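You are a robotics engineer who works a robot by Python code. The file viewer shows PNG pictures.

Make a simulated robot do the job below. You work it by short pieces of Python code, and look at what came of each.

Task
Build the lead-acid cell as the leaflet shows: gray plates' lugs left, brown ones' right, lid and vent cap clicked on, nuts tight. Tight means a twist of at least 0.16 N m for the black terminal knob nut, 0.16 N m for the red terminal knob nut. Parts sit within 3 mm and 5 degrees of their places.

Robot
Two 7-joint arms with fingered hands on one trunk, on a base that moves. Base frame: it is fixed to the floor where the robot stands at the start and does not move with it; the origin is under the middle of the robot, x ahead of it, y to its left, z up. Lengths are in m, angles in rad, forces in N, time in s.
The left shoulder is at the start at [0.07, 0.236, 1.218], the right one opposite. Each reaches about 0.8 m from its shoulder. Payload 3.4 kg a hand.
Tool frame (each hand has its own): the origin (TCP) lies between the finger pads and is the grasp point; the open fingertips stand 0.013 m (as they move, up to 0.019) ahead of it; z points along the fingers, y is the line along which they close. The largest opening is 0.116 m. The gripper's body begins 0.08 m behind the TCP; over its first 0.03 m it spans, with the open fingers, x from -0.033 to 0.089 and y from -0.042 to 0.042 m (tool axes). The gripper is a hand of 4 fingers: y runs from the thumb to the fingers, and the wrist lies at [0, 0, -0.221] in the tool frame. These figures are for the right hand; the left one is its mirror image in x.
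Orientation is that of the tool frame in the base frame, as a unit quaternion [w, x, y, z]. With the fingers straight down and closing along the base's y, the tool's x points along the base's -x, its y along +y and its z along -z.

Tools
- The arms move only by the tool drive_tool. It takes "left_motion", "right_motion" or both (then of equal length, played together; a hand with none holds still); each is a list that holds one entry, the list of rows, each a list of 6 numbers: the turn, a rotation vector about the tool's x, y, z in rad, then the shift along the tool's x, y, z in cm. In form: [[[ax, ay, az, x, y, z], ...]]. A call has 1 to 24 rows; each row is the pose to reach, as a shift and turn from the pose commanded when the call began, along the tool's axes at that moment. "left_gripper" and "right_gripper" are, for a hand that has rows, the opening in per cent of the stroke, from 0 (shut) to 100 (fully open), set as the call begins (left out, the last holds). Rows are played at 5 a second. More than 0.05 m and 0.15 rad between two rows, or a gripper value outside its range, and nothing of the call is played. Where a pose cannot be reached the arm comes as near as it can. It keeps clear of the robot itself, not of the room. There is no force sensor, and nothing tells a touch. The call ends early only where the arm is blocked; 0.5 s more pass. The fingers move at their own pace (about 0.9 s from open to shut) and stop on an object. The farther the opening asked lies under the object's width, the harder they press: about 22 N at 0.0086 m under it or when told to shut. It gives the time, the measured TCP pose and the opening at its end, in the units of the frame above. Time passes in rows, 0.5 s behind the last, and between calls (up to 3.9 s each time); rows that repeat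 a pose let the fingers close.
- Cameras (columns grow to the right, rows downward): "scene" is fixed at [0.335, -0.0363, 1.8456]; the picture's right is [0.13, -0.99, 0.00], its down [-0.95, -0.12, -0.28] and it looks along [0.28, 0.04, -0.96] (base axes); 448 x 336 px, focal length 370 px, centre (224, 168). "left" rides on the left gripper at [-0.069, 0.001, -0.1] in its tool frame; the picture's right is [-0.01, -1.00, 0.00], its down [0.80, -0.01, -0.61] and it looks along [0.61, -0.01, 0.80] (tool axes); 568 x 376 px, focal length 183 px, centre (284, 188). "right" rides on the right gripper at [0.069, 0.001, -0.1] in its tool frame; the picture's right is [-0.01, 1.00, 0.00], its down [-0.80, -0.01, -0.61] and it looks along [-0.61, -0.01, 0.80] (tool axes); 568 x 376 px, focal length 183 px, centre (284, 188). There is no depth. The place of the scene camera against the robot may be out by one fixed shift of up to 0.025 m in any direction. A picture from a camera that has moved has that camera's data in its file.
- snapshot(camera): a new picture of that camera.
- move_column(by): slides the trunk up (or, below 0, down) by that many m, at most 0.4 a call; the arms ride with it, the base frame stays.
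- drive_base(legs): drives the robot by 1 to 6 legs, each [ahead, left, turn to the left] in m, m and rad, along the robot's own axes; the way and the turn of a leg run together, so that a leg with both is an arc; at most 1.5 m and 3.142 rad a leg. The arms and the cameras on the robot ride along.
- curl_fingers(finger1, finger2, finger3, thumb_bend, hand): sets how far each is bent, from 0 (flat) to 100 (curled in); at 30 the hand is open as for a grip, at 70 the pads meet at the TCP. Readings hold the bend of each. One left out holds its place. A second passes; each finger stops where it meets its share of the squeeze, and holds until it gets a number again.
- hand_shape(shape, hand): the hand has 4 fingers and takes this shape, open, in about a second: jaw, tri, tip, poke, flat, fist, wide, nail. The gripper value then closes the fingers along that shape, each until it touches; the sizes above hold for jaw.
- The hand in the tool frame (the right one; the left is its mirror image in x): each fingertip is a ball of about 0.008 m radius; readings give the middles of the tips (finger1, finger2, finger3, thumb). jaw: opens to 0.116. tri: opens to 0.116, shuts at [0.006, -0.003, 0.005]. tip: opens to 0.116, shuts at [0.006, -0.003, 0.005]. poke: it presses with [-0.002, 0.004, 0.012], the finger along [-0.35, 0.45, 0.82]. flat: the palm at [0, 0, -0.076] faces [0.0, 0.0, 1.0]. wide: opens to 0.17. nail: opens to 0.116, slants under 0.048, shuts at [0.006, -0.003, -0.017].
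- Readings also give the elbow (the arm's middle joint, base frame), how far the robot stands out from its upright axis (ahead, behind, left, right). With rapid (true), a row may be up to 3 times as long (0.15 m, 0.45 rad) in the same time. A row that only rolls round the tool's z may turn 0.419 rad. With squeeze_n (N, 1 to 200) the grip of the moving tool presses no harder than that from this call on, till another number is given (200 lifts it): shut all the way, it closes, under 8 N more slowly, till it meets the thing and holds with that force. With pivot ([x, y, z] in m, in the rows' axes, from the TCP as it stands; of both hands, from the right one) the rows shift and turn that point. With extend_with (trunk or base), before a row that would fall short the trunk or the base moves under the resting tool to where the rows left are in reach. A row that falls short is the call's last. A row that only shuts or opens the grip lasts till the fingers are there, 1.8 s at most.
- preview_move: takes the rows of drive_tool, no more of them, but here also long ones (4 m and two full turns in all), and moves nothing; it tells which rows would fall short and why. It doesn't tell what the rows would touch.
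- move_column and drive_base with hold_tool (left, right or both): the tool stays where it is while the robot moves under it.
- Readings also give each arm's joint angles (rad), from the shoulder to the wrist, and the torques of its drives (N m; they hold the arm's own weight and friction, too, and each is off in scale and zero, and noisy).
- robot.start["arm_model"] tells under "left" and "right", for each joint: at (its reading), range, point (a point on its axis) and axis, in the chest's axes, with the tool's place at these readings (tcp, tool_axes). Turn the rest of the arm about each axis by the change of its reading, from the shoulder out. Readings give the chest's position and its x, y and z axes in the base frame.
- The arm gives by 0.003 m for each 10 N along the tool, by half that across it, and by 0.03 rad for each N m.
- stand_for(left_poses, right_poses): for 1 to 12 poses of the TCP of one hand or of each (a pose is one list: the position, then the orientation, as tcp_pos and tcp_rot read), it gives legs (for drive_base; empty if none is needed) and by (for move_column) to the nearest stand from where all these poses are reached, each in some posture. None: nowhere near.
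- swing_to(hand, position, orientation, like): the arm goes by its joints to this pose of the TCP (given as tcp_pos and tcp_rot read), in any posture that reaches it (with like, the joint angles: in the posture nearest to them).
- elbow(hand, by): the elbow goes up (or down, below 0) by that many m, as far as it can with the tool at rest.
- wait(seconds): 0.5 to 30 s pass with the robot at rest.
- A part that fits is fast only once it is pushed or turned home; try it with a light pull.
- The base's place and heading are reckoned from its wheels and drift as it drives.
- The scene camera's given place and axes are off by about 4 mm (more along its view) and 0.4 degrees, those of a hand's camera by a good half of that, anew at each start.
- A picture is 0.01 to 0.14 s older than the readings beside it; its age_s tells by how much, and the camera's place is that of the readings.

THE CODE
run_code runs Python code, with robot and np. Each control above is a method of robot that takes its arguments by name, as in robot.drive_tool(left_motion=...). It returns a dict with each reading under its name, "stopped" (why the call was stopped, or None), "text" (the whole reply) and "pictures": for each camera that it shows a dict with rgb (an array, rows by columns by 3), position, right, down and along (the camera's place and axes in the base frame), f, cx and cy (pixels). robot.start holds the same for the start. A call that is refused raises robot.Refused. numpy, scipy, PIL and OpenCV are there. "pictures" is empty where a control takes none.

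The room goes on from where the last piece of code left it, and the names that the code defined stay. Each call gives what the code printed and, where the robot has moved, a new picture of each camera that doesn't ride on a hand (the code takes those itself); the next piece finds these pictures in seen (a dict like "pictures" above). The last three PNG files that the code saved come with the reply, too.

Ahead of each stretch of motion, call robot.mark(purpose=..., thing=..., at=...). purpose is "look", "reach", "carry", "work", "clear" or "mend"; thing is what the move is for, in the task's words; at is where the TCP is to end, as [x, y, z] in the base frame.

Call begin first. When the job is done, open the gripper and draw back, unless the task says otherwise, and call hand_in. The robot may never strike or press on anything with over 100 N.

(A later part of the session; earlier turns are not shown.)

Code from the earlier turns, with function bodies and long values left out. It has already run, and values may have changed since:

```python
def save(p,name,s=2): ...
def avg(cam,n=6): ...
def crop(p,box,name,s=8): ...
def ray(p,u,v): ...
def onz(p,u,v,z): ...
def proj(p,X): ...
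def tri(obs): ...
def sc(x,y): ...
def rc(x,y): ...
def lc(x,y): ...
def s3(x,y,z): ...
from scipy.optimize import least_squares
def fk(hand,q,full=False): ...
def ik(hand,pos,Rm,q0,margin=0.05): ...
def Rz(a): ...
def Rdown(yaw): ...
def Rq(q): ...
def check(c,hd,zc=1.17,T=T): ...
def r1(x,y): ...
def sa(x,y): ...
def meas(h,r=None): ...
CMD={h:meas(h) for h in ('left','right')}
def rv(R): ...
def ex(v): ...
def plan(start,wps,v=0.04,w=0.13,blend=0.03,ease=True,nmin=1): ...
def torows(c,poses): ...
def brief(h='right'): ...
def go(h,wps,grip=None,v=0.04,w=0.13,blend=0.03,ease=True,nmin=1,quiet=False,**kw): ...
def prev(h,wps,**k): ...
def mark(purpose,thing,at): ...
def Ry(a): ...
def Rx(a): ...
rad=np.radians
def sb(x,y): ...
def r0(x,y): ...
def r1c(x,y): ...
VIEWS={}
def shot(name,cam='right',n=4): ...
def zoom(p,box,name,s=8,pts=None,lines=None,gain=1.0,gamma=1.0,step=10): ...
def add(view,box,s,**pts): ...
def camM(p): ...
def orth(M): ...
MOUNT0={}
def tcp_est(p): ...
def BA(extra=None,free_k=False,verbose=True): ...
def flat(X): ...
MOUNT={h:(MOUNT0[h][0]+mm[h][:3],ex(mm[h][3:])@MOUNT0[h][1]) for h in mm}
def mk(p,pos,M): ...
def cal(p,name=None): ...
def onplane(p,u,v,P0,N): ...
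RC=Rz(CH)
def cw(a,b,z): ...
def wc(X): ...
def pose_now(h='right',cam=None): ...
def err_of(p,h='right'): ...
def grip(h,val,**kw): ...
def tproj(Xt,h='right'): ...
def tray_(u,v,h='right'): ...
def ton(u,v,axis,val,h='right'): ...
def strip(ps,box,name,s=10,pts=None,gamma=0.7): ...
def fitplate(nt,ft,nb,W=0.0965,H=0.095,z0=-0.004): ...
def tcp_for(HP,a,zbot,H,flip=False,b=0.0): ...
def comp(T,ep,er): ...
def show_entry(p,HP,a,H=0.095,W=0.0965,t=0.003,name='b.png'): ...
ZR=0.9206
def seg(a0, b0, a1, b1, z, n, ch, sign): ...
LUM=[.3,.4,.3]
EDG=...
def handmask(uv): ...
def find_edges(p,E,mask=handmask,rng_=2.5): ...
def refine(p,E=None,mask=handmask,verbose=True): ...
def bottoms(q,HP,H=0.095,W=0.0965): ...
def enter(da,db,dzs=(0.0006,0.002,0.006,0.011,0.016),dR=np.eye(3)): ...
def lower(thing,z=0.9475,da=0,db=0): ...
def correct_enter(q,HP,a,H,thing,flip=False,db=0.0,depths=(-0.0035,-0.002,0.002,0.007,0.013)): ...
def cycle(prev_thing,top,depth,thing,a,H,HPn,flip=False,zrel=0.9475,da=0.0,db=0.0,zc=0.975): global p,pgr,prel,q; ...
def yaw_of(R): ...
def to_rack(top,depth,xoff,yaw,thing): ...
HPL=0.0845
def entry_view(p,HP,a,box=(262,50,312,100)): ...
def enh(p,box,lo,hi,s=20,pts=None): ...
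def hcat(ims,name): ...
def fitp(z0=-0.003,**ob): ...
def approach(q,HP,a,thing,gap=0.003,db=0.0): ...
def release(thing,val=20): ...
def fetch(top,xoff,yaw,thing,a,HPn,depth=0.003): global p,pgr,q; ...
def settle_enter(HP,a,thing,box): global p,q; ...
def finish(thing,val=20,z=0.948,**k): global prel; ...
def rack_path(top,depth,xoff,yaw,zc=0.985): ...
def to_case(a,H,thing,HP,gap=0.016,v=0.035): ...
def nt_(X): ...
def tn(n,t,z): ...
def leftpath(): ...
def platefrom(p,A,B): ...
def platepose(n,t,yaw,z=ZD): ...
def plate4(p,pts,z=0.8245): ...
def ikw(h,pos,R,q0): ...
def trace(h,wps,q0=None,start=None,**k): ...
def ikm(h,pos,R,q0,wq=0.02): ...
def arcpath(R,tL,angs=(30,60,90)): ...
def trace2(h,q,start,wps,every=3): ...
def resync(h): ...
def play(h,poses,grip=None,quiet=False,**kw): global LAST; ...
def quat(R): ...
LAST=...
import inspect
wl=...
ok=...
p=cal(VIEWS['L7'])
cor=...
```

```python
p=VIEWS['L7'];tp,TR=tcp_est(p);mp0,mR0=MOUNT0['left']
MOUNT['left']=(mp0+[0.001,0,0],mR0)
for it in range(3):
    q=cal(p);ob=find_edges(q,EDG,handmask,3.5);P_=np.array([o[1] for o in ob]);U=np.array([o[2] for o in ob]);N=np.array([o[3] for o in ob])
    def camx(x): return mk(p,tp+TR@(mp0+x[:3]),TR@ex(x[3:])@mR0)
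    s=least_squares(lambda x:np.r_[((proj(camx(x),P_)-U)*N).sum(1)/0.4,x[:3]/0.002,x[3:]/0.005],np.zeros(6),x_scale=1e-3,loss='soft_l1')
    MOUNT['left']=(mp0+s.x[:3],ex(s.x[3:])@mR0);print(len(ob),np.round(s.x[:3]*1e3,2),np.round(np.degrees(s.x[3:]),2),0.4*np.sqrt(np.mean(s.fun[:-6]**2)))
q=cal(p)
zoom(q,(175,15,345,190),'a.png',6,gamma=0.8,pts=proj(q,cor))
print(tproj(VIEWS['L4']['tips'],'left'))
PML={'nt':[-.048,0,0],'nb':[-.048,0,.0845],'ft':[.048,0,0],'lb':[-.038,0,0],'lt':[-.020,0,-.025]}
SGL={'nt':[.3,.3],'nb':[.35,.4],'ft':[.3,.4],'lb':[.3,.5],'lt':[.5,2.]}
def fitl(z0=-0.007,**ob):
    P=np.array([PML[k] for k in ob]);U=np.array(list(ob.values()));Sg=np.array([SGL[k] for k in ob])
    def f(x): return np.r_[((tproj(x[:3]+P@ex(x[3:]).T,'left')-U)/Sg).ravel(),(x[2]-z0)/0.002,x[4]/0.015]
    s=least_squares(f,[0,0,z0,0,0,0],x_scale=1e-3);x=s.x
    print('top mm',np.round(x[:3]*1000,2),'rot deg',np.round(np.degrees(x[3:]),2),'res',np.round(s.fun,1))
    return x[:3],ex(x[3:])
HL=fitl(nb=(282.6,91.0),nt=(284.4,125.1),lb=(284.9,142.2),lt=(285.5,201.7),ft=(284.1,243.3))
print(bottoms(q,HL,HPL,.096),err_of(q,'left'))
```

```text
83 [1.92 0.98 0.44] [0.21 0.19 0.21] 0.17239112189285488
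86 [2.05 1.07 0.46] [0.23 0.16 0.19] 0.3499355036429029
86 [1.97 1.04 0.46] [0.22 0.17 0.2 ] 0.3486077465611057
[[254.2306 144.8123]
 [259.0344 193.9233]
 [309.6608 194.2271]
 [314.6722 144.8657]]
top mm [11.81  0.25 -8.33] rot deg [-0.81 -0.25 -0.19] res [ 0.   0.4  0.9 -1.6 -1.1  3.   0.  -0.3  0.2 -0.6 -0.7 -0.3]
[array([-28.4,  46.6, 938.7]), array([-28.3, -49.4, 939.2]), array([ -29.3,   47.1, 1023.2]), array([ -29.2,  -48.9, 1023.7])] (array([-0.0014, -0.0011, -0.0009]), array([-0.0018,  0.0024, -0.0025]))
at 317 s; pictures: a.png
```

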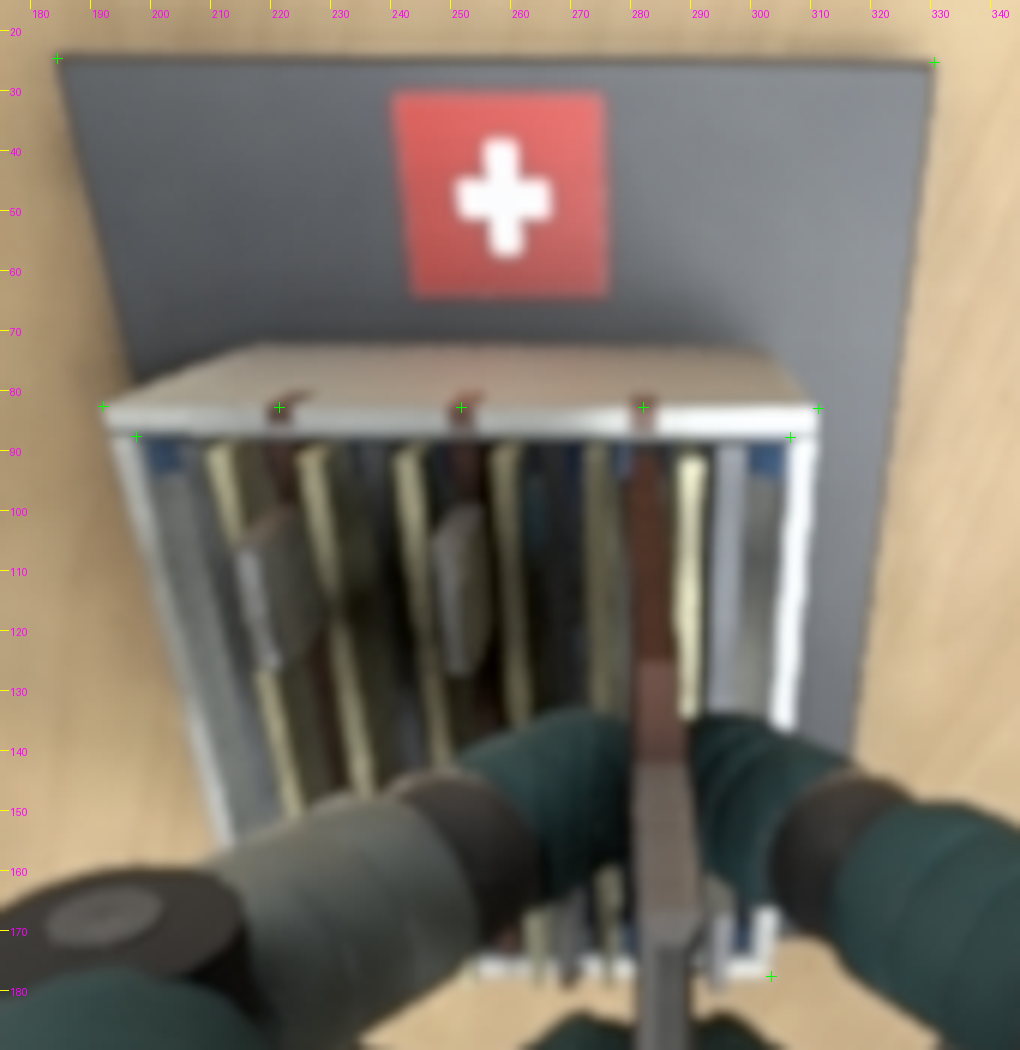

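```python
ep,er=err_of(q,'left');T=comp(tcp_for(HL,-0.028,ZR+0.003,HPL,flip=True),ep,er);c=CMD['left']
print('shift mm',np.round(RC.T@(T[0]-c[0])*1e3,1),'turn',np.round(np.degrees(RC.T@rv(T[1]@c[1].T)),2))
dz=c[0][2]-T[0][2]
mark('carry','brown plate',T[0])
play('left',[(T[0]+[0,0,dz*s],T[1]) for s in(0.88,0.55,0.2,0)])
p=cal(shot('tmp','left',8));q=refine(p);B=bottoms(q,HL,HPL,.096);print(B,err_of(q,'left'))
a=-0.028
zoom(q,(262,72,312,135),'a.png',15,gamma=0.6,step=5,pts=proj(q,[cw(a,-.049,ZR),cw(a,-.053,ZR),cw(a-.007,-.053,ZR),cw(a+.007,-.053,ZR)]))
zoom(q,(262,140,312,255),'b.png',8,gamma=0.6,step=5,pts=proj(q,[cw(a+d,.051,ZR) for d in(-.007,.007)]))
```

```text
shift mm [  1.2   1.  -15.4] turn [ 0.31  0.65 -0.05]
left t 318.0 pos [0.6823 0.2527 0.9999] err mm [ 0.7  0.6 -0.7] rot err deg [ 0.07  0.14 -0.17] gap 0.0 q [1.501, -0.199, -1.415, 0.853, 1.41, -1.663, 0.768] chestz 1.2171 stopped None
refine n 79 dx mm [-1.1  -0.13  0.7 ] deg [0.07 0.03 0.03] rms px 0.17
[array([-27.5,  49. , 924.9]), array([-27.4, -47. , 924.4]), array([ -27.5,   48.6, 1009.4]), array([ -27.4,  -47.4, 1008.9])] (array([-0.001 , -0.0003,  0.0001]), array([ 0.0028,  0.0031, -0.0014]))
at 318 s; pictures: scene, a.png, b.png
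```

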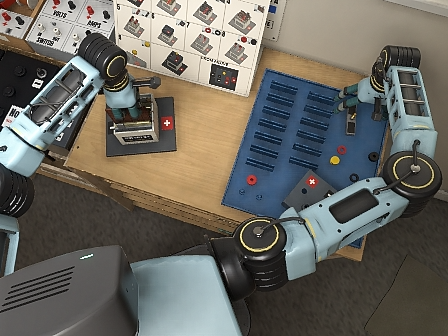

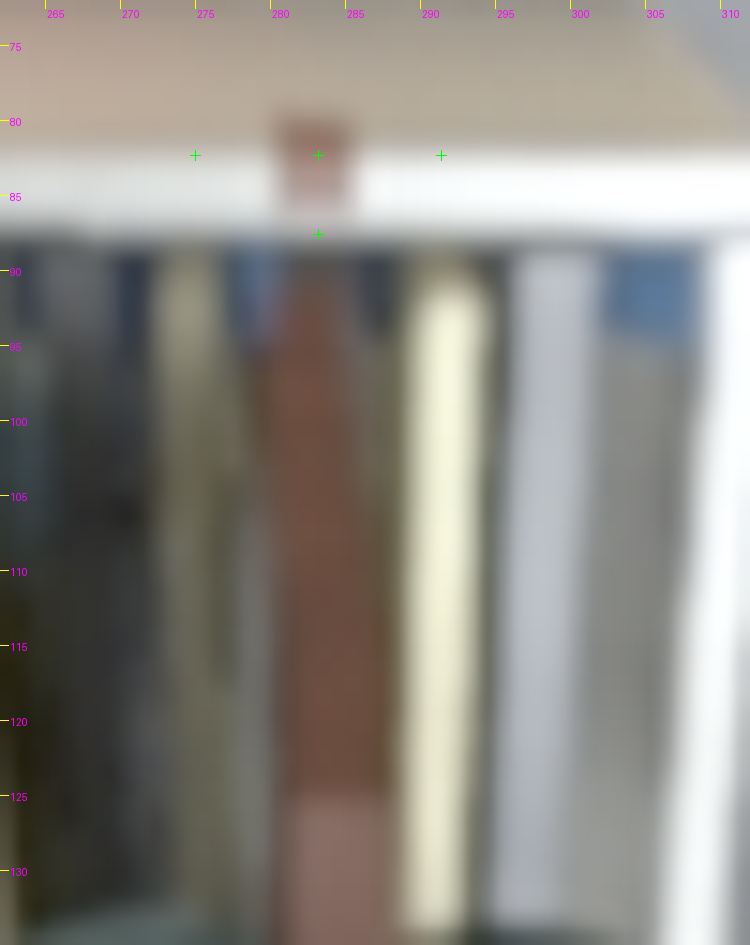

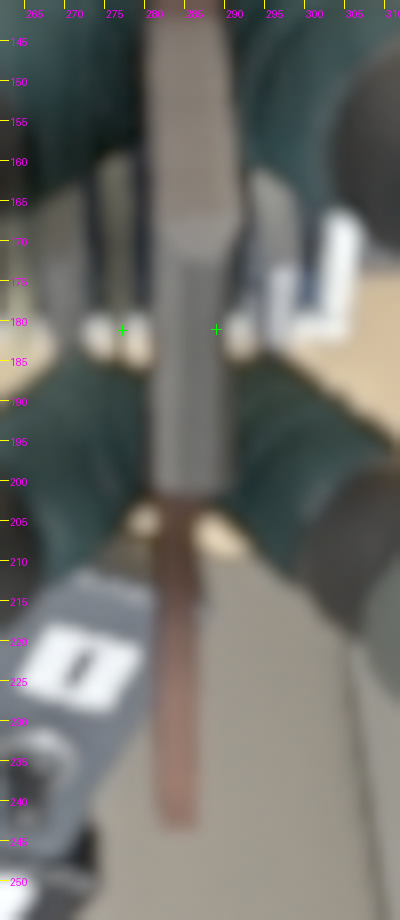

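```python
p0,R0_=CMD['left'];d=RC@np.array([-0.0004,-0.0009,0])
mark('carry','brown plate',p0+d-[0,0,0.017])
play('left',[(p0+d-[0,0,z],R0_) for z in (0.001,0.0035,0.007,0.012,0.017)])
pprev=q
p=cal(shot('tmp','left',8));q=refine(p);B=bottoms(q,HL,HPL,.096);print(B,err_of(q,'left'))
hcat([enh(pprev,(262,72,312,255),10,220,5),enh(q,(262,72,312,255),10,220,5)],'a.png')
```

```text
left t 319.4 pos [0.6815 0.2508 0.983 ] err mm [ 0.1 -0.4 -0.6] rot err deg [ 0.07  0.14 -0.17] gap 0.0 q [1.471, -0.206, -1.429, 0.843, 1.391, -1.639, 0.764] chestz 1.2171 stopped None
refine n 77 dx mm [-0.62  0.5   0.45] deg [0.15 0.02 0.03] rms px 0.23
[array([-27.7,  48.4, 908. ]), array([-27.5, -47.6, 907.3]), array([-27.7,  47.8, 992.5]), array([-27.5, -48.2, 991.8])] (array([-0.0007, -0.0002,  0.0001]), array([ 0.005 ,  0.0035, -0.0008]))
at 319 s; pictures: scene, a.png
```

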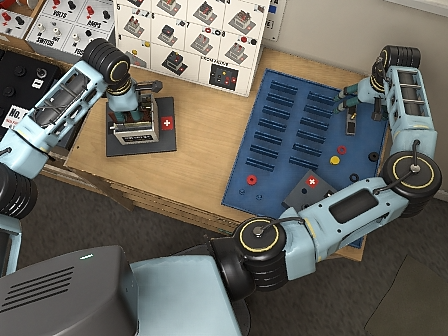

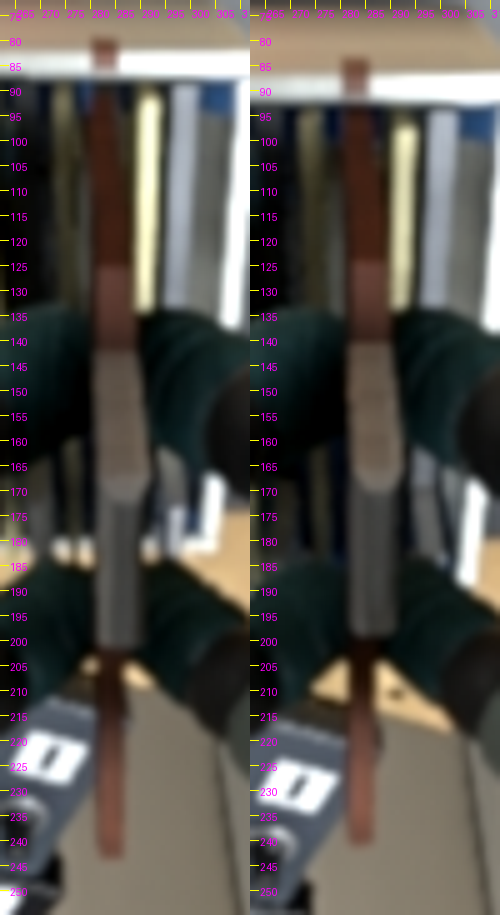

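```python
zoom(q,(272,115,297,150),'a.png',20,gamma=0.7,step=5);zoom(q,(272,190,297,250),'b.png',12,gamma=0.7,step=5)
HL2=fitl(nt=(284.0,124.1),lb=(284.6,140.2),lt=(285.0,199.2),ft=(283.4,240.7))
print(bottoms(q,HL2,HPL,.096))
for k in PML: print(k,tproj(HL[0]+HL[1]@PML[k],'left'),tproj(HL[0]+HL[1]@PML[k]+[0,0,.002],'left'),tproj(HL[0]+HL[1]@PML[k]+[-.001,0,0],'left'))
print(LAST['left_joint torques'] if 'left_joint torques' in LAST else [k for k in LAST])
```

```text
top mm [12.56  0.59 -4.92] rot deg [-0.92  0.31  0.06] res [ 1.1 -1.8 -1.3  3.8 -0.  -1.1  0.2 -0.2  1.   0.4]
[array([-27.,  50., 905.]), array([-27.2, -46. , 903.4]), array([-27.2,  48.6, 989.5]), array([-27.5, -47.4, 987.9])]
nt [284.6656 124.6279] [284.6381 123.2902] [284.6813 122.5735]
nb [282.6013  91.1551] [282.606   90.7156] [282.6022  89.8478]
ft [284.149  243.0585] [284.1377 240.9952] [284.1564 242.304 ]
lb [284.5824 143.7081] [284.558  142.1449] [284.5966 141.9065]
lt [285.5041 201.1342] [285.4609 198.3961] [285.5261 199.5535]
[13.42, -1.59, 4.79, 0.94, 0.24, 0.32, 0.04]
at 319 s; pictures: a.png, b.png
```

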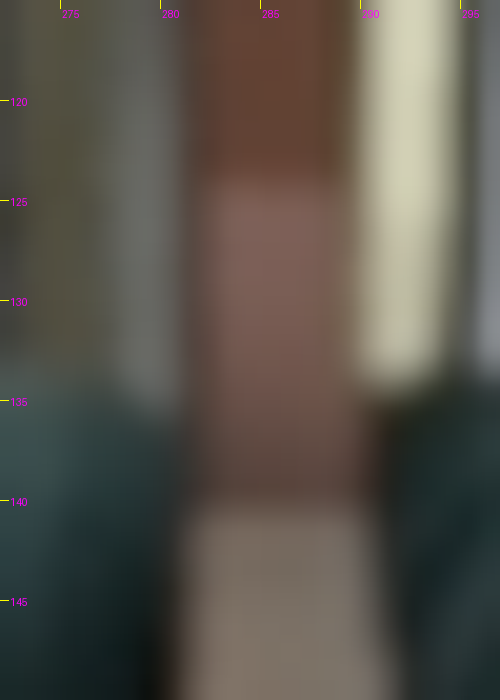

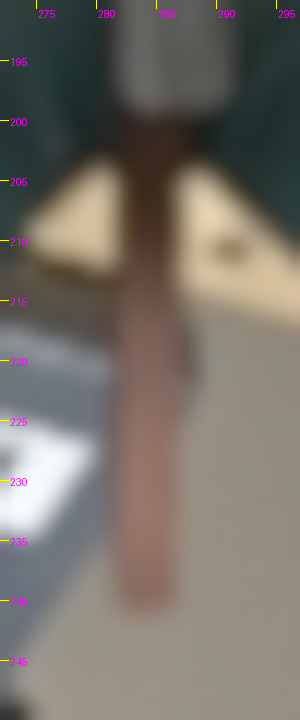

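```python
p0,R0_=CMD['left']
T2=(np.r_[p0[:2],0.949],R0_)
mark('carry','brown plate',T2[0]);ok=go('left',[T2],v=0.014)
pa=cal(shot('L8','left',6))
if ok:
    mark('clear','brown plate',T2[0]+[0,0,0.004])
    play('left',[T2,T2,(T2[0]+[0,0,0.004],R0_)],grip=9)
pb=cal(shot('L9','left',6))
hcat([enh(pa,(230,60,340,260),10,220,5),enh(pb,(230,60,340,260),10,220,5)],'a.png')
```

```text
left t 320.7 pos [0.6807 0.2522 0.9484] err mm [-0.7  1.  -0.6] rot err deg [ 0.07  0.14 -0.17] gap 0.0 q [1.407, -0.213, -1.456, 0.817, 1.354, -1.583, 0.749] chestz 1.2171 stopped None
left t 322.4 pos [0.6811 0.2521 0.9533] err mm [-0.3  0.9  0.3] rot err deg [ 0.    0.05 -0.07] gap 0.0104 q [1.414, -0.211, -1.449, 0.826, 1.356, -1.59, 0.752] chestz 1.2171 stopped None
at 322 s; pictures: scene, a.png
```

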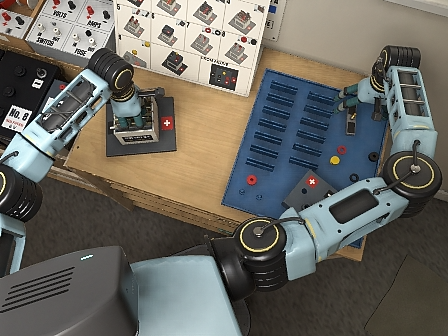

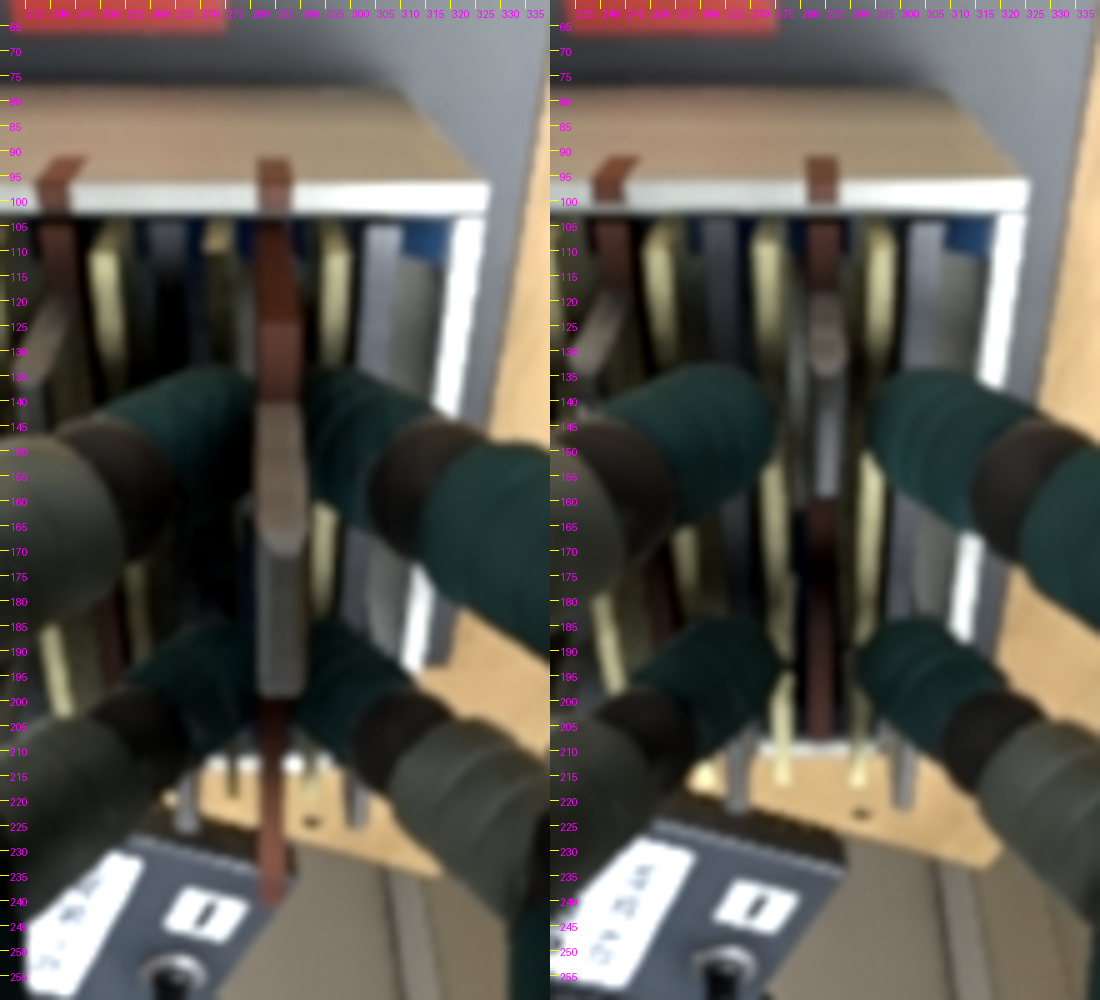

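```python
print(list(VIEWS.keys()))
p=cal(shot('R9','right',8));save(p,'a.png',2)
zoom(p,(250,60,330,200),'b.png',7,gamma=0.7)
s=cal(shot('Sx','scene',8));zoom(s,(110,0,280,100),'c.png',7)
print(p['te'])
```

```text
['R0', 'R1', 'R2', 'R3', 'L0', 'L1', 'S0', 'S2', 'R4', 'tmp', 'R5', 'tmpL', 'R6', 'tmpS', 'S5', 'R7', 'R8', 'L2', 'L2b', 'Sx', 'L3', 'L4', 'L5', 'L6', 'L7', 'L8', 'L9']
(array([ 0.8118, -0.3384,  0.9139]), array([[-1.    ,  0.0081, -0.0052],
       [ 0.0081,  1.    , -0.0044],
       [ 0.0052, -0.0044, -1.    ]]))
at 322 s; pictures: a.png, b.png, c.png
```

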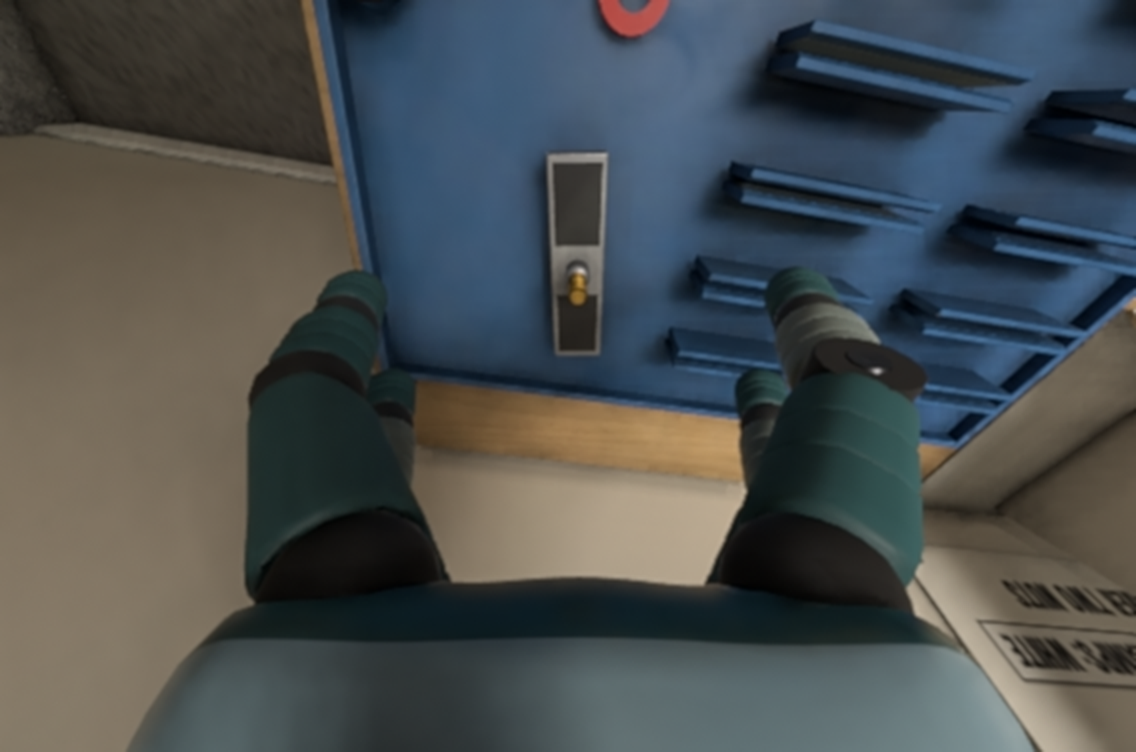

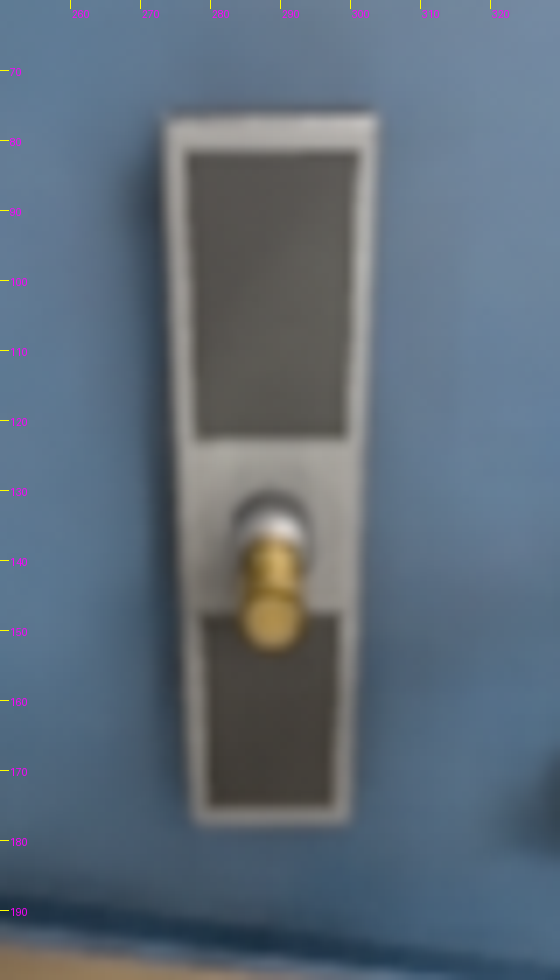

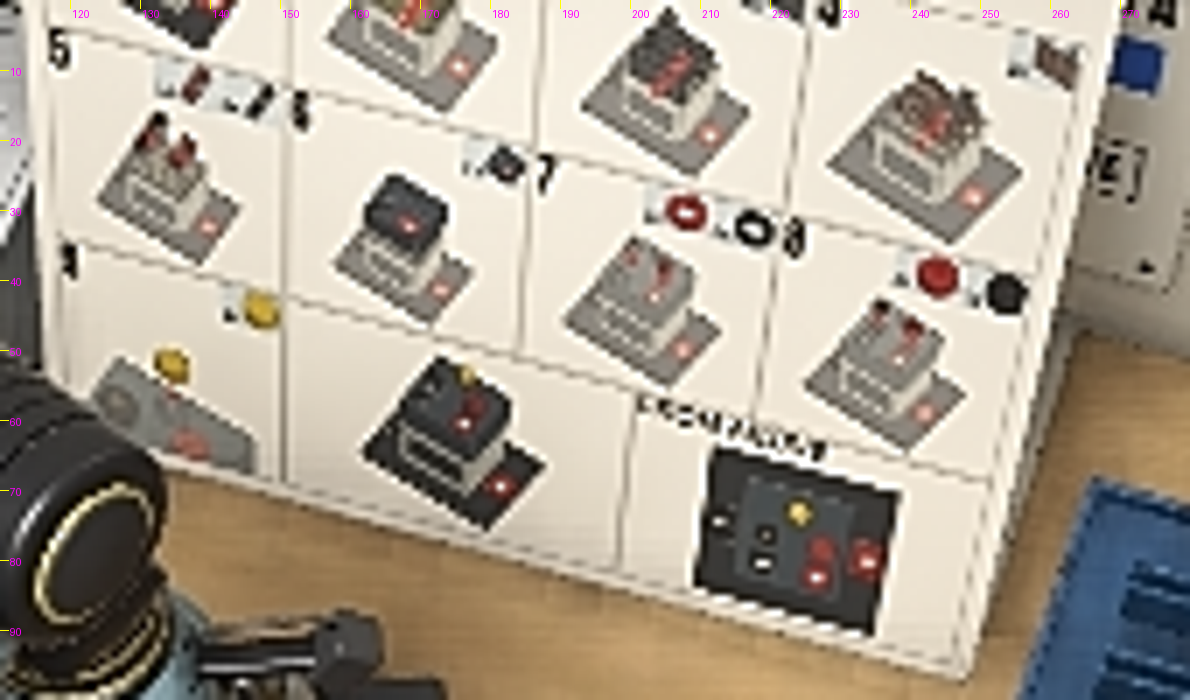

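```python
L7=cal(VIEWS['L7']);S=cal(VIEWS['Sx'])
try:
    print('battery label',tri([(S,145/2.5,340/2.5),(L7,543/2,441/2)]))
except Exception as e: print(e)
e15=rad(18)
Ro=RC@np.array([[1,0,0],[0,-np.sin(e15),np.cos(e15)],[0,-np.cos(e15),-np.sin(e15)]]).T
po=cw(0.02,0.175,0.99)
p0,R0_=CMD['left']
Rmid=R0_@ex(rv(R0_.T@Ro)*0.45)
wo=[(p0+[0,0,0.05],R0_),(cw(-0.01,0.09,1.03),Rmid),(po,Ro)]
print(np.degrees(np.linalg.norm(rv(R0_.T@Ro))))
prev('left',wo)
trace2('left',np.array(LAST['left_joint angles']),CMD['left'],wo)
print(wc(po-0.221*Ro[:,2]),po-0.221*Ro[:,2])
```

```text
battery label (array([0.6459, 0.5057, 0.8173]), [array([-0.2, -0.3]), array([ 0.3, -0.3])])
110.66498390612149
18 left hand would fall short: row 16, 17, 18 (row 16: the arm is stretched; short by 0.004 m and 0.035 rad; no clear posture reaches the last pose from here; it does with the base 0.1 m ahead and 0.0 to the left; it does with the tool turned by [0.384, -0.017, 0.349] rad about the base axes; with extend_with the robot looks for a place from which the rows are in reach)
left fingertips at the last pose, as now bent (base frame): [[0.667, 0.432, 1.001], [0.704, 0.44, 1.001], [0.703, 0.448, 0.976], [0.666, 0.439, 0.976]]
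   0 0.0 0.0 [ 1.46 -0.22 -1.49  0.8   1.42 -1.58  0.74] [ 0.33  0.15 -0.03]
   3 0.0 0.0 [ 1.57  0.02 -1.53  1.11  1.57 -1.47  0.67] [0.34 0.21 0.  ]
   6 0.0 0.0 [ 1.51  0.34 -1.46  1.38  1.59 -1.26  0.35] [ 0.33  0.3  -0.01]
   9 0.0 0.0 [ 1.36  0.52 -1.31  1.41  1.73 -1.13 -0.17] [ 0.31  0.35 -0.04]
   12 0.0 0.0 [ 1.17  0.52 -1.11  1.2   1.93 -1.18 -0.8 ] [ 0.3   0.35 -0.08]
   15 0.0 0.0 [ 1.17  0.29 -0.92  0.59  2.06 -1.51 -1.48] [ 0.32  0.29 -0.09]
   16 0.0039 0.038 [ 1.26  0.14 -0.88  0.21  2.05 -1.64 -1.75] [ 0.33  0.25 -0.07]
   17 0.0095 0.093 [ 1.25  0.15 -0.84  0.2   2.03 -1.65 -1.82] [ 0.33  0.26 -0.07]
   18 0.0114 0.111 [ 1.24  0.15 -0.81  0.2   2.02 -1.66 -1.85] [ 0.33  0.26 -0.07]
max step 0.39
[0.02   0.3852 1.0583] [0.635  0.6484 1.0583]
at 322 s; pictures: scene
```

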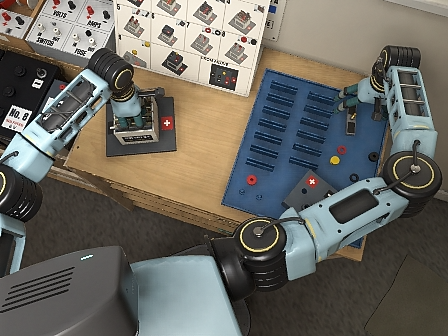

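```python
Ro=RC@Rz(rad(14))@np.array([[1,0,0],[0,-np.sin(e15),np.cos(e15)],[0,-np.cos(e15),-np.sin(e15)]]).T
po=cw(-0.015,0.17,0.995)
Rmid=R0_@ex(rv(R0_.T@Ro)*0.45)
wo=[(p0+[0,0,0.045],R0_),(cw(-0.025,0.08,1.025),Rmid),(po,Ro)]
poses=plan(CMD['left'],wo,blend=0.02)
t=robot.preview_move(left_motion=[torows(CMD['left'],poses)])['text'];print(len(poses),t)
print(np.round([wc(x[0]) for x in poses[:6]],3))
print(np.linalg.norm(po-0.221*Ro[:,2]-[0.134,0.328,1.217]))
```

```text
17 every row is in reach
left fingertips at the last pose, as now bent (base frame): [[0.638, 0.415, 1.006], [0.672, 0.432, 1.006], [0.668, 0.439, 0.981], [0.634, 0.422, 0.981]]
[[-0.027 -0.012  0.962]
 [-0.027 -0.011  0.99 ]
 [-0.027  0.004  1.003]
 [-0.027  0.018  1.007]
 [-0.026  0.033  1.011]
 [-0.026  0.047  1.015]]
0.5328091345137123
at 322 s; pictures: scene
```

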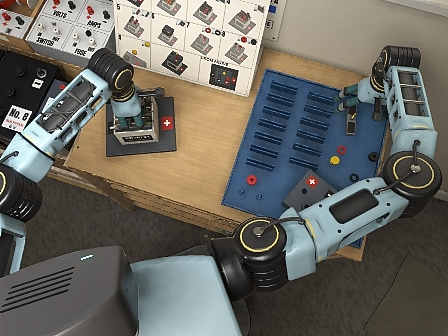

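```python
mark('clear','brown plate',po)
play('left',poses[:2],quiet=True)
play('left',poses[2:],grip=100)
L=cal(shot('L10','left',8));save(L,'a.png',2)
pts=[cw(a,b,.948) for a,b in [(-.042,.029),(-.014,.029),(.014,.029),(.042,.029),(-.028,-.029),(0,-.029),(.028,-.029)]]+[cw(a,b,ZR) for a in(-.055,.055) for b in(-.053,.053)]
zoom(L,(200,30,340,180),'b.png',7,pts=proj(L,pts),gamma=0.8)
```

```text
left t 327.7 pos [0.6505 0.4301 0.9954] err mm [-0.5 -0.8  0.4] rot err deg [ 0.03 -0.11 -0.05] gap 0.1157 q [0.906, 0.527, -0.806, 1.045, 2.143, -1.319, -1.48] chestz 1.2158 stopped None
at 328 s; pictures: scene, a.png, b.png
```

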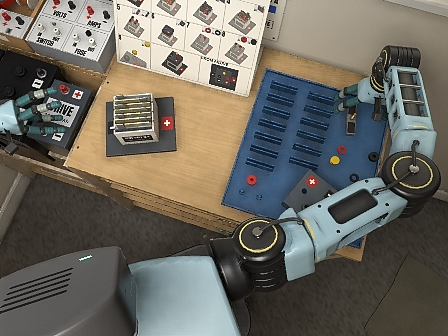

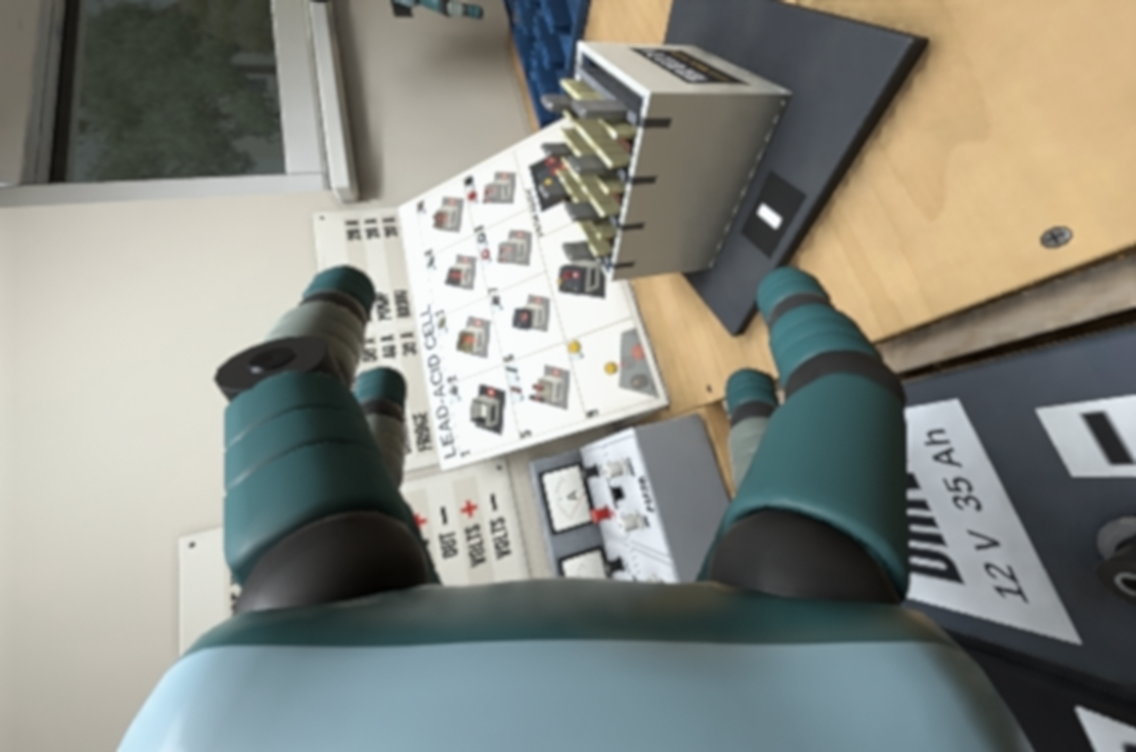

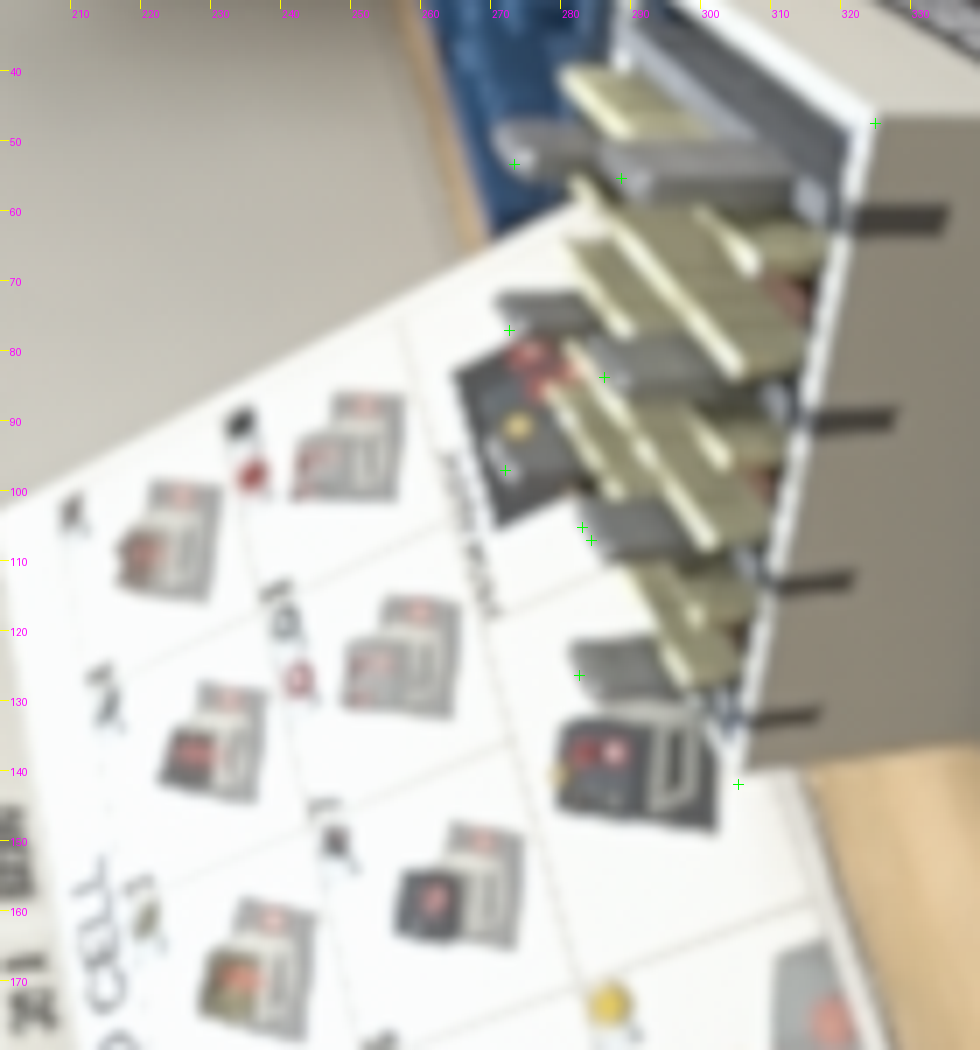

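```python
p=cal(VIEWS['R9'])
cs=[(273.7,77.3),(303.6,76.6),(299.9,177.5),(277.4,177.6)]
for z in (0.835,0.837,0.839):
    C4=np.array([onz(p,u,v,z) for u,v in cs]);d=C4[2]+C4[3]-C4[0]-C4[1]
    print(z,C4.mean(0),np.degrees(np.arctan2(d[1],d[0])),np.linalg.norm(d)/2,np.linalg.norm(C4[0]-C4[1]),np.linalg.norm(C4[2]-C4[3]))
    print('  stud base',onz(p,288.7,136,z), 'stud top z', onplane(p,288.8,148.6,C4.mean(0),np.array([1.,0,0])))
S=cal(shot('Sx','scene',8));zoom(S,(335,95,370,145),'a.png',18,step=5,pts=proj(S,C4))
zoom(p,(265,68,312,90),'b.png',20,step=5)
print(CMD['right'],p['te'],meas('right'))
```

```text
0.835 [ 0.8144 -0.337   0.835 ] -0.050665771027722274 0.10133335082864817 0.025075856763458935 0.02634860150742444
  stud base [ 0.8148 -0.3369  0.835 ] stud top z [ 0.8144 -0.3371  0.8654]
0.837 [ 0.8136 -0.337   0.837 ] -0.05066577102768748 0.10020089940849838 0.024795621388125626 0.026054142566196925
  stud base [ 0.8141 -0.3369  0.837 ] stud top z [ 0.8136 -0.3371  0.8671]
0.839 [ 0.8129 -0.337   0.839 ] -0.05066577102771605 0.09906844798834871 0.024515386012792316 0.02575968362496941
  stud base [ 0.8133 -0.3369  0.839 ] stud top z [ 0.8129 -0.3371  0.8687]
(array([ 0.8142, -0.3378,  0.915 ]), array([[-1.    ,  0.0052, -0.    ],
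       [ 0.0052,  1.    ,  0.    ],
       [ 0.    ,  0.    , -1.    ]])) (array([ 0.8118, -0.3384,  0.9139]), array([[-1.    ,  0.0081, -0.0052],
       [ 0.0081,  1.    , -0.0044],
       [ 0.0052, -0.0044, -1.    ]])) (array([ 0.8111, -0.3389,  0.9137]), array([[-1.   ,  0.008, -0.006],
       [ 0.008,  1.   , -0.004],
       [ 0.006, -0.004, -1.   ]]))
at 328 s; pictures: a.png, b.png
```

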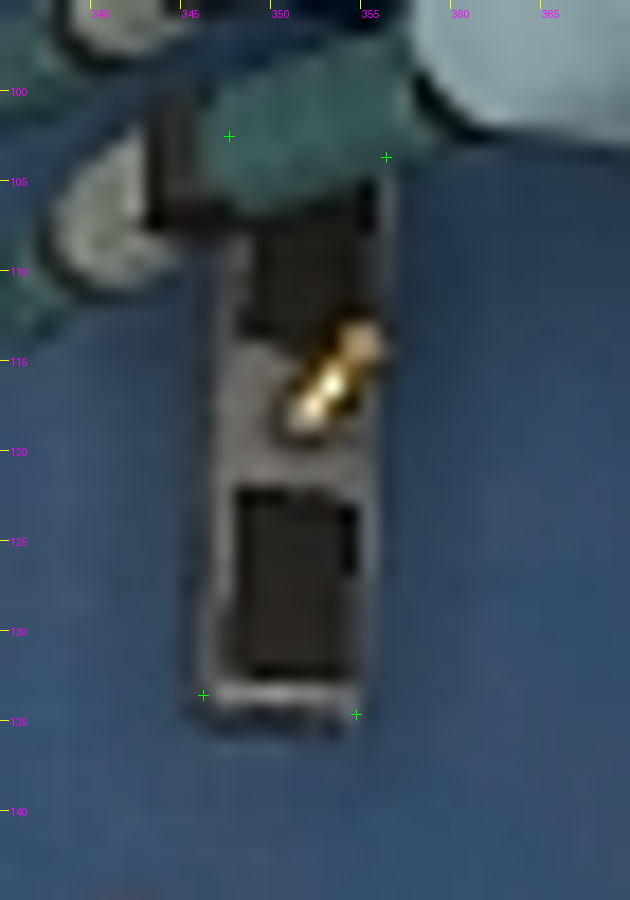

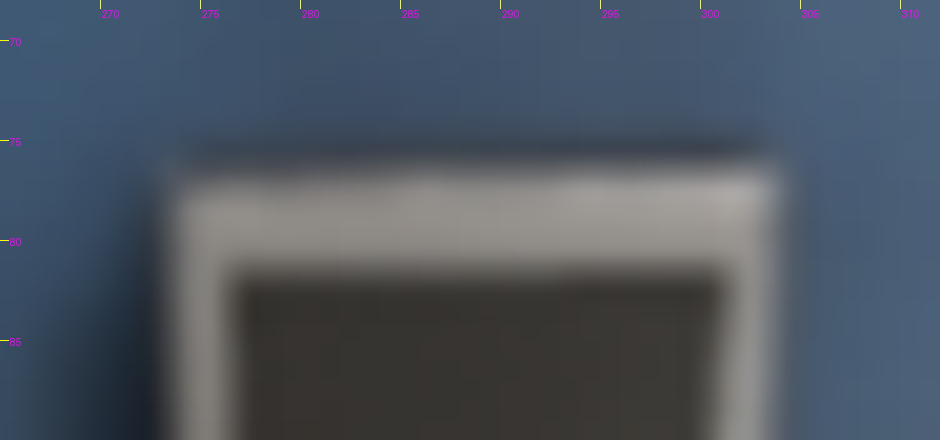

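```python
ep,er=err_of(p);print(ep,er)
Tg=comp((np.array([0.8135,-0.337,0.857]),Rdown(0.0)),ep*0.8,er*0.6)
mark('reach','black strap',[0.8135,-0.337,0.838])
go('right',[Tg],grip=36,v=0.02)
p2=cal(shot('R10','right',8));save(p2,'a.png',2);print(p2['te'],err_of(p2))
zoom(p2,(245,75,325,245),'b.png',6,gamma=0.7)
```

```text
[-0.0024 -0.0006 -0.0011] [-0.0044  0.0052 -0.0029]
right t 329.3 pos [ 0.8135 -0.337   0.8596] err mm [-1.9 -0.4  1.7] rot err deg [-0.26  0.18 -0.1 ] gap 0.0414 q [0.908, 1.515, -1.353, 1.042, -1.368, 1.169, 1.559] chestz 1.2158 stopped None
(array([ 0.8133, -0.3365,  0.8594]), array([[-1.    , -0.0003,  0.0007],
       [-0.0003,  1.    , -0.0027],
       [-0.0007, -0.0027, -1.    ]])) (array([-0.0021,  0.0001,  0.0015]), array([-0.0053,  0.0024, -0.0015]))
at 329 s; pictures: scene, a.png, b.png
```

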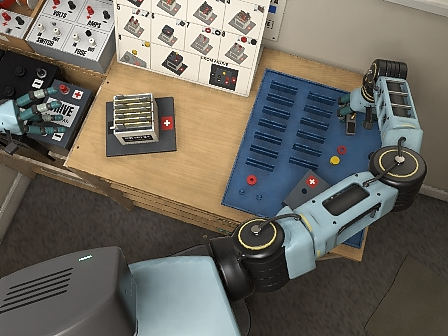

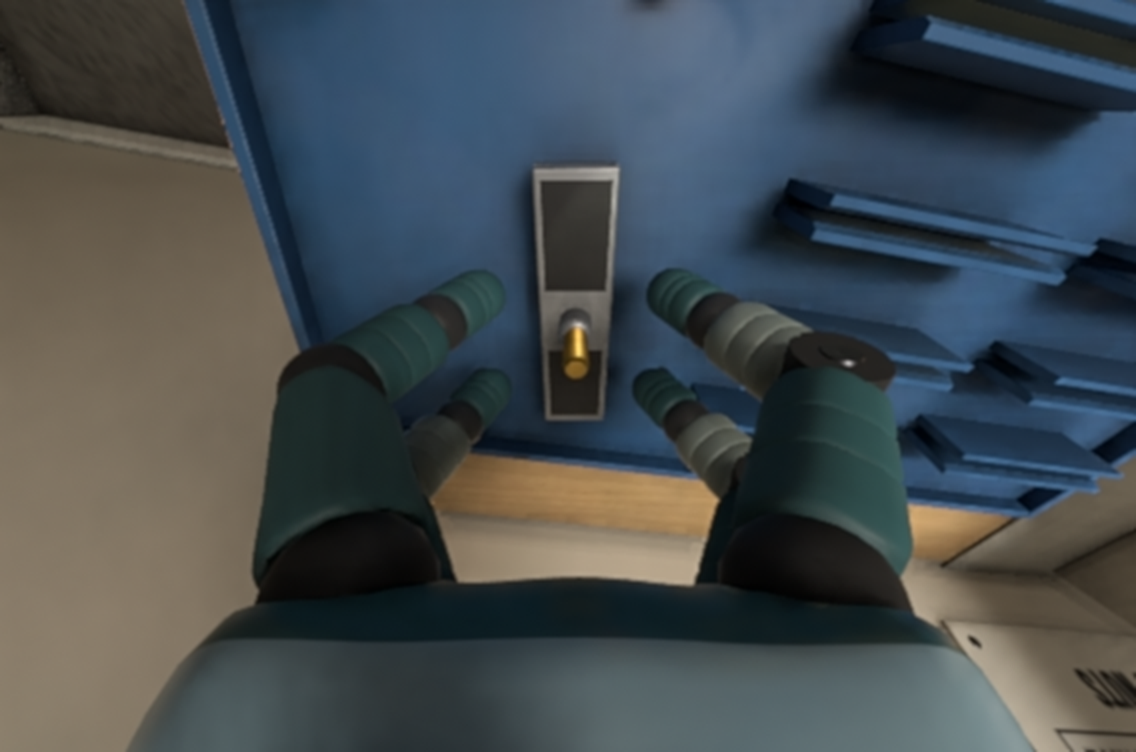

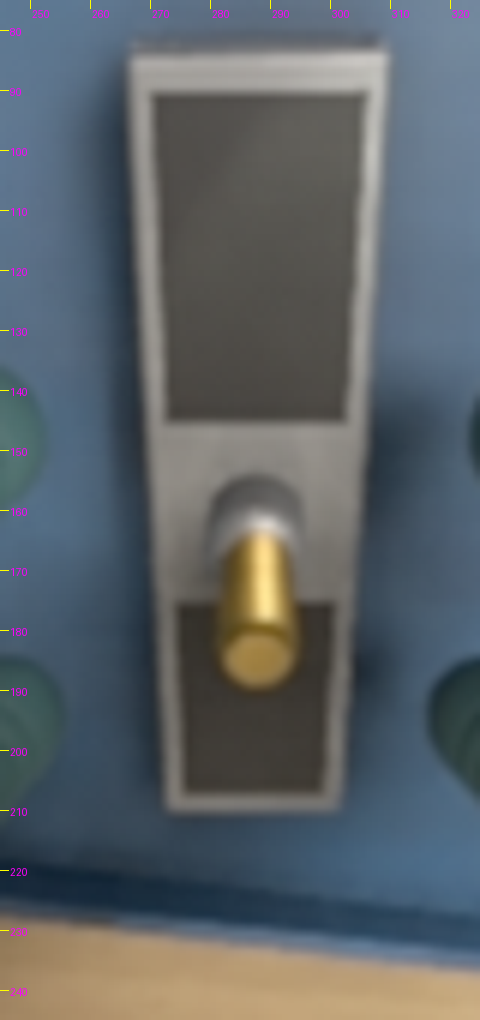

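```python
def rect_edges(x0,x1,y0,y1,z,sign,ch=None,n=7,skip=()):
    """edges of a rectangle in the object's frame; sign=+1: brighter outside"""
    ch=LUM if ch is None else ch;E={}
    t=np.linspace(0.12,0.88,n)[:,None]
    for k,(A,B,nn) in {'x0':([x0,y0,z],[x0,y1,z],[-1,0,0]),'x1':([x1,y0,z],[x1,y1,z],[1,0,0]),'y0':([x0,y0,z],[x1,y0,z],[0,-1,0]),'y1':([x0,y1,z],[x1,y1,z],[0,1,0])}.items():
        if k in skip:continue
        A=np.array(A,float);B=np.array(B,float)
        E[k]=dict(P=A+(B-A)*t,d=(B-A)/np.linalg.norm(B-A),n=np.array(nn,float),off=0,sign=sign,ch=ch)
    return E
def place_edges(E,o,R): return {k:dict(e,P=o+e['P']@R.T,d=R@e['d'],n=R@e['n']) for k,e in E.items()}
allmask=lambda uv:(uv[...,0]>4)&(uv[...,0]<564)&(uv[...,1]>4)&(uv[...,1]<286)
def strapE(d):
    L,W,l1,l0,w=d;E={}
    for nm,ee in (('o',rect_edges(-L/2,L/2,-W/2,W/2,0,-1,np.array([1.,0,0]))),('n',rect_edges(-l1,-l0,-w/2,w/2,0,1,np.array([0,1.,0]))),('f',rect_edges(l0,l1,-w/2,w/2,0,1,np.array([0,1.,0]),skip=('x0',)))):
        E.update({nm+k:e for k,e in ee.items()})
    return E
def fit_obj(views,Ef,o,R,d,fit_d=True,so=(1,1,1),sr=(0.02,0.02,1),mask=allmask,rng=2.5,its=3,verbose=True):
    d=np.array(d,float);o0=np.array(o,float);R0=R;x=np.zeros(6+len(d))
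    for it in range(its):
        oo=o0+x[:3];RR=R0@ex(x[3:6]);E=Ef(d+x[6:]);obs=[]
        for p in views:
            Ew=place_edges(E,oo,RR)
            for k,P,U,N,_ in find_edges(p,Ew,mask,rng):
                i=int(np.argmin(np.linalg.norm(Ew[k]['P']-P,axis=1)));obs.append((p,k,i,U,N))
        def f(x):
            Ew=place_edges(Ef(d+x[6:]),o0+x[:3],R0@ex(x[3:6]))
            return np.r_[[((proj(p,Ew[k]['P'][i])-U)@N)/0.3 for p,k,i,U,N in obs],x[:3]/np.array(so),x[3:6]/np.array(sr),x[6:]/(0.01 if fit_d else 1e-6)]
        s=least_squares(f,x,x_scale=1e-3,loss='soft_l1');x=s.x
    oo=o0+x[:3];RR=R0@ex(x[3:6])
    if verbose:print('n',len(obs),'o',np.round(oo,4),'rot',np.round(np.degrees(x[3:6]),2),'dims',np.round((d+x[6:])*1e3,2),'rms',round(0.3*np.sqrt(np.mean(s.fun[:len(obs)]**2)),2))
    return oo,RR,d+x[6:]
p1=cal(VIEWS['R9'])
o,R_,DB=fit_obj([p1,p2],strapE,[0.8135,-0.337,0.837],np.eye(3),[0.100,0.0255,0.0465,0.012,0.0215])
E=place_edges(strapE(DB),o,R_);zoom(p2,(245,75,325,245),'b.png',6,gamma=0.7,pts=np.vstack([proj(p2,e['P']) for e in E.values()]))
print('stud top',tri([(p1,288.8,148.6),(p2,287.9,184.7)]),onplane(p2,287.9,184.7,o,np.array([1.,0,0])))
print('near face bottom',onplane(p2,288,81.8,o-[DB[0]/2,0,0],np.array([1.,0,0])),onplane(p1,288,75,o-[DB[0]/2,0,0],np.array([1.,0,0])))
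zoom(p2,(260,72,316,96),'a.png',18,step=5,gamma=0.7)
```

```text
n 154 o [ 0.8121 -0.3365  0.8398] rot [ 0.12 -1.96 -0.05] dims [98.12 25.42 45.74 11.63 20.75] rms 0.36
stud top (array([ 0.8127, -0.3367,  0.8691]), [array([ 0.5, -0. ]), array([-0.7,  0. ])]) [ 0.8121 -0.3363  0.8698]
near face bottom [ 0.7631 -0.3362  0.8292] [ 0.7631 -0.3374  0.827 ]
at 329 s; pictures: b.png, a.png
```

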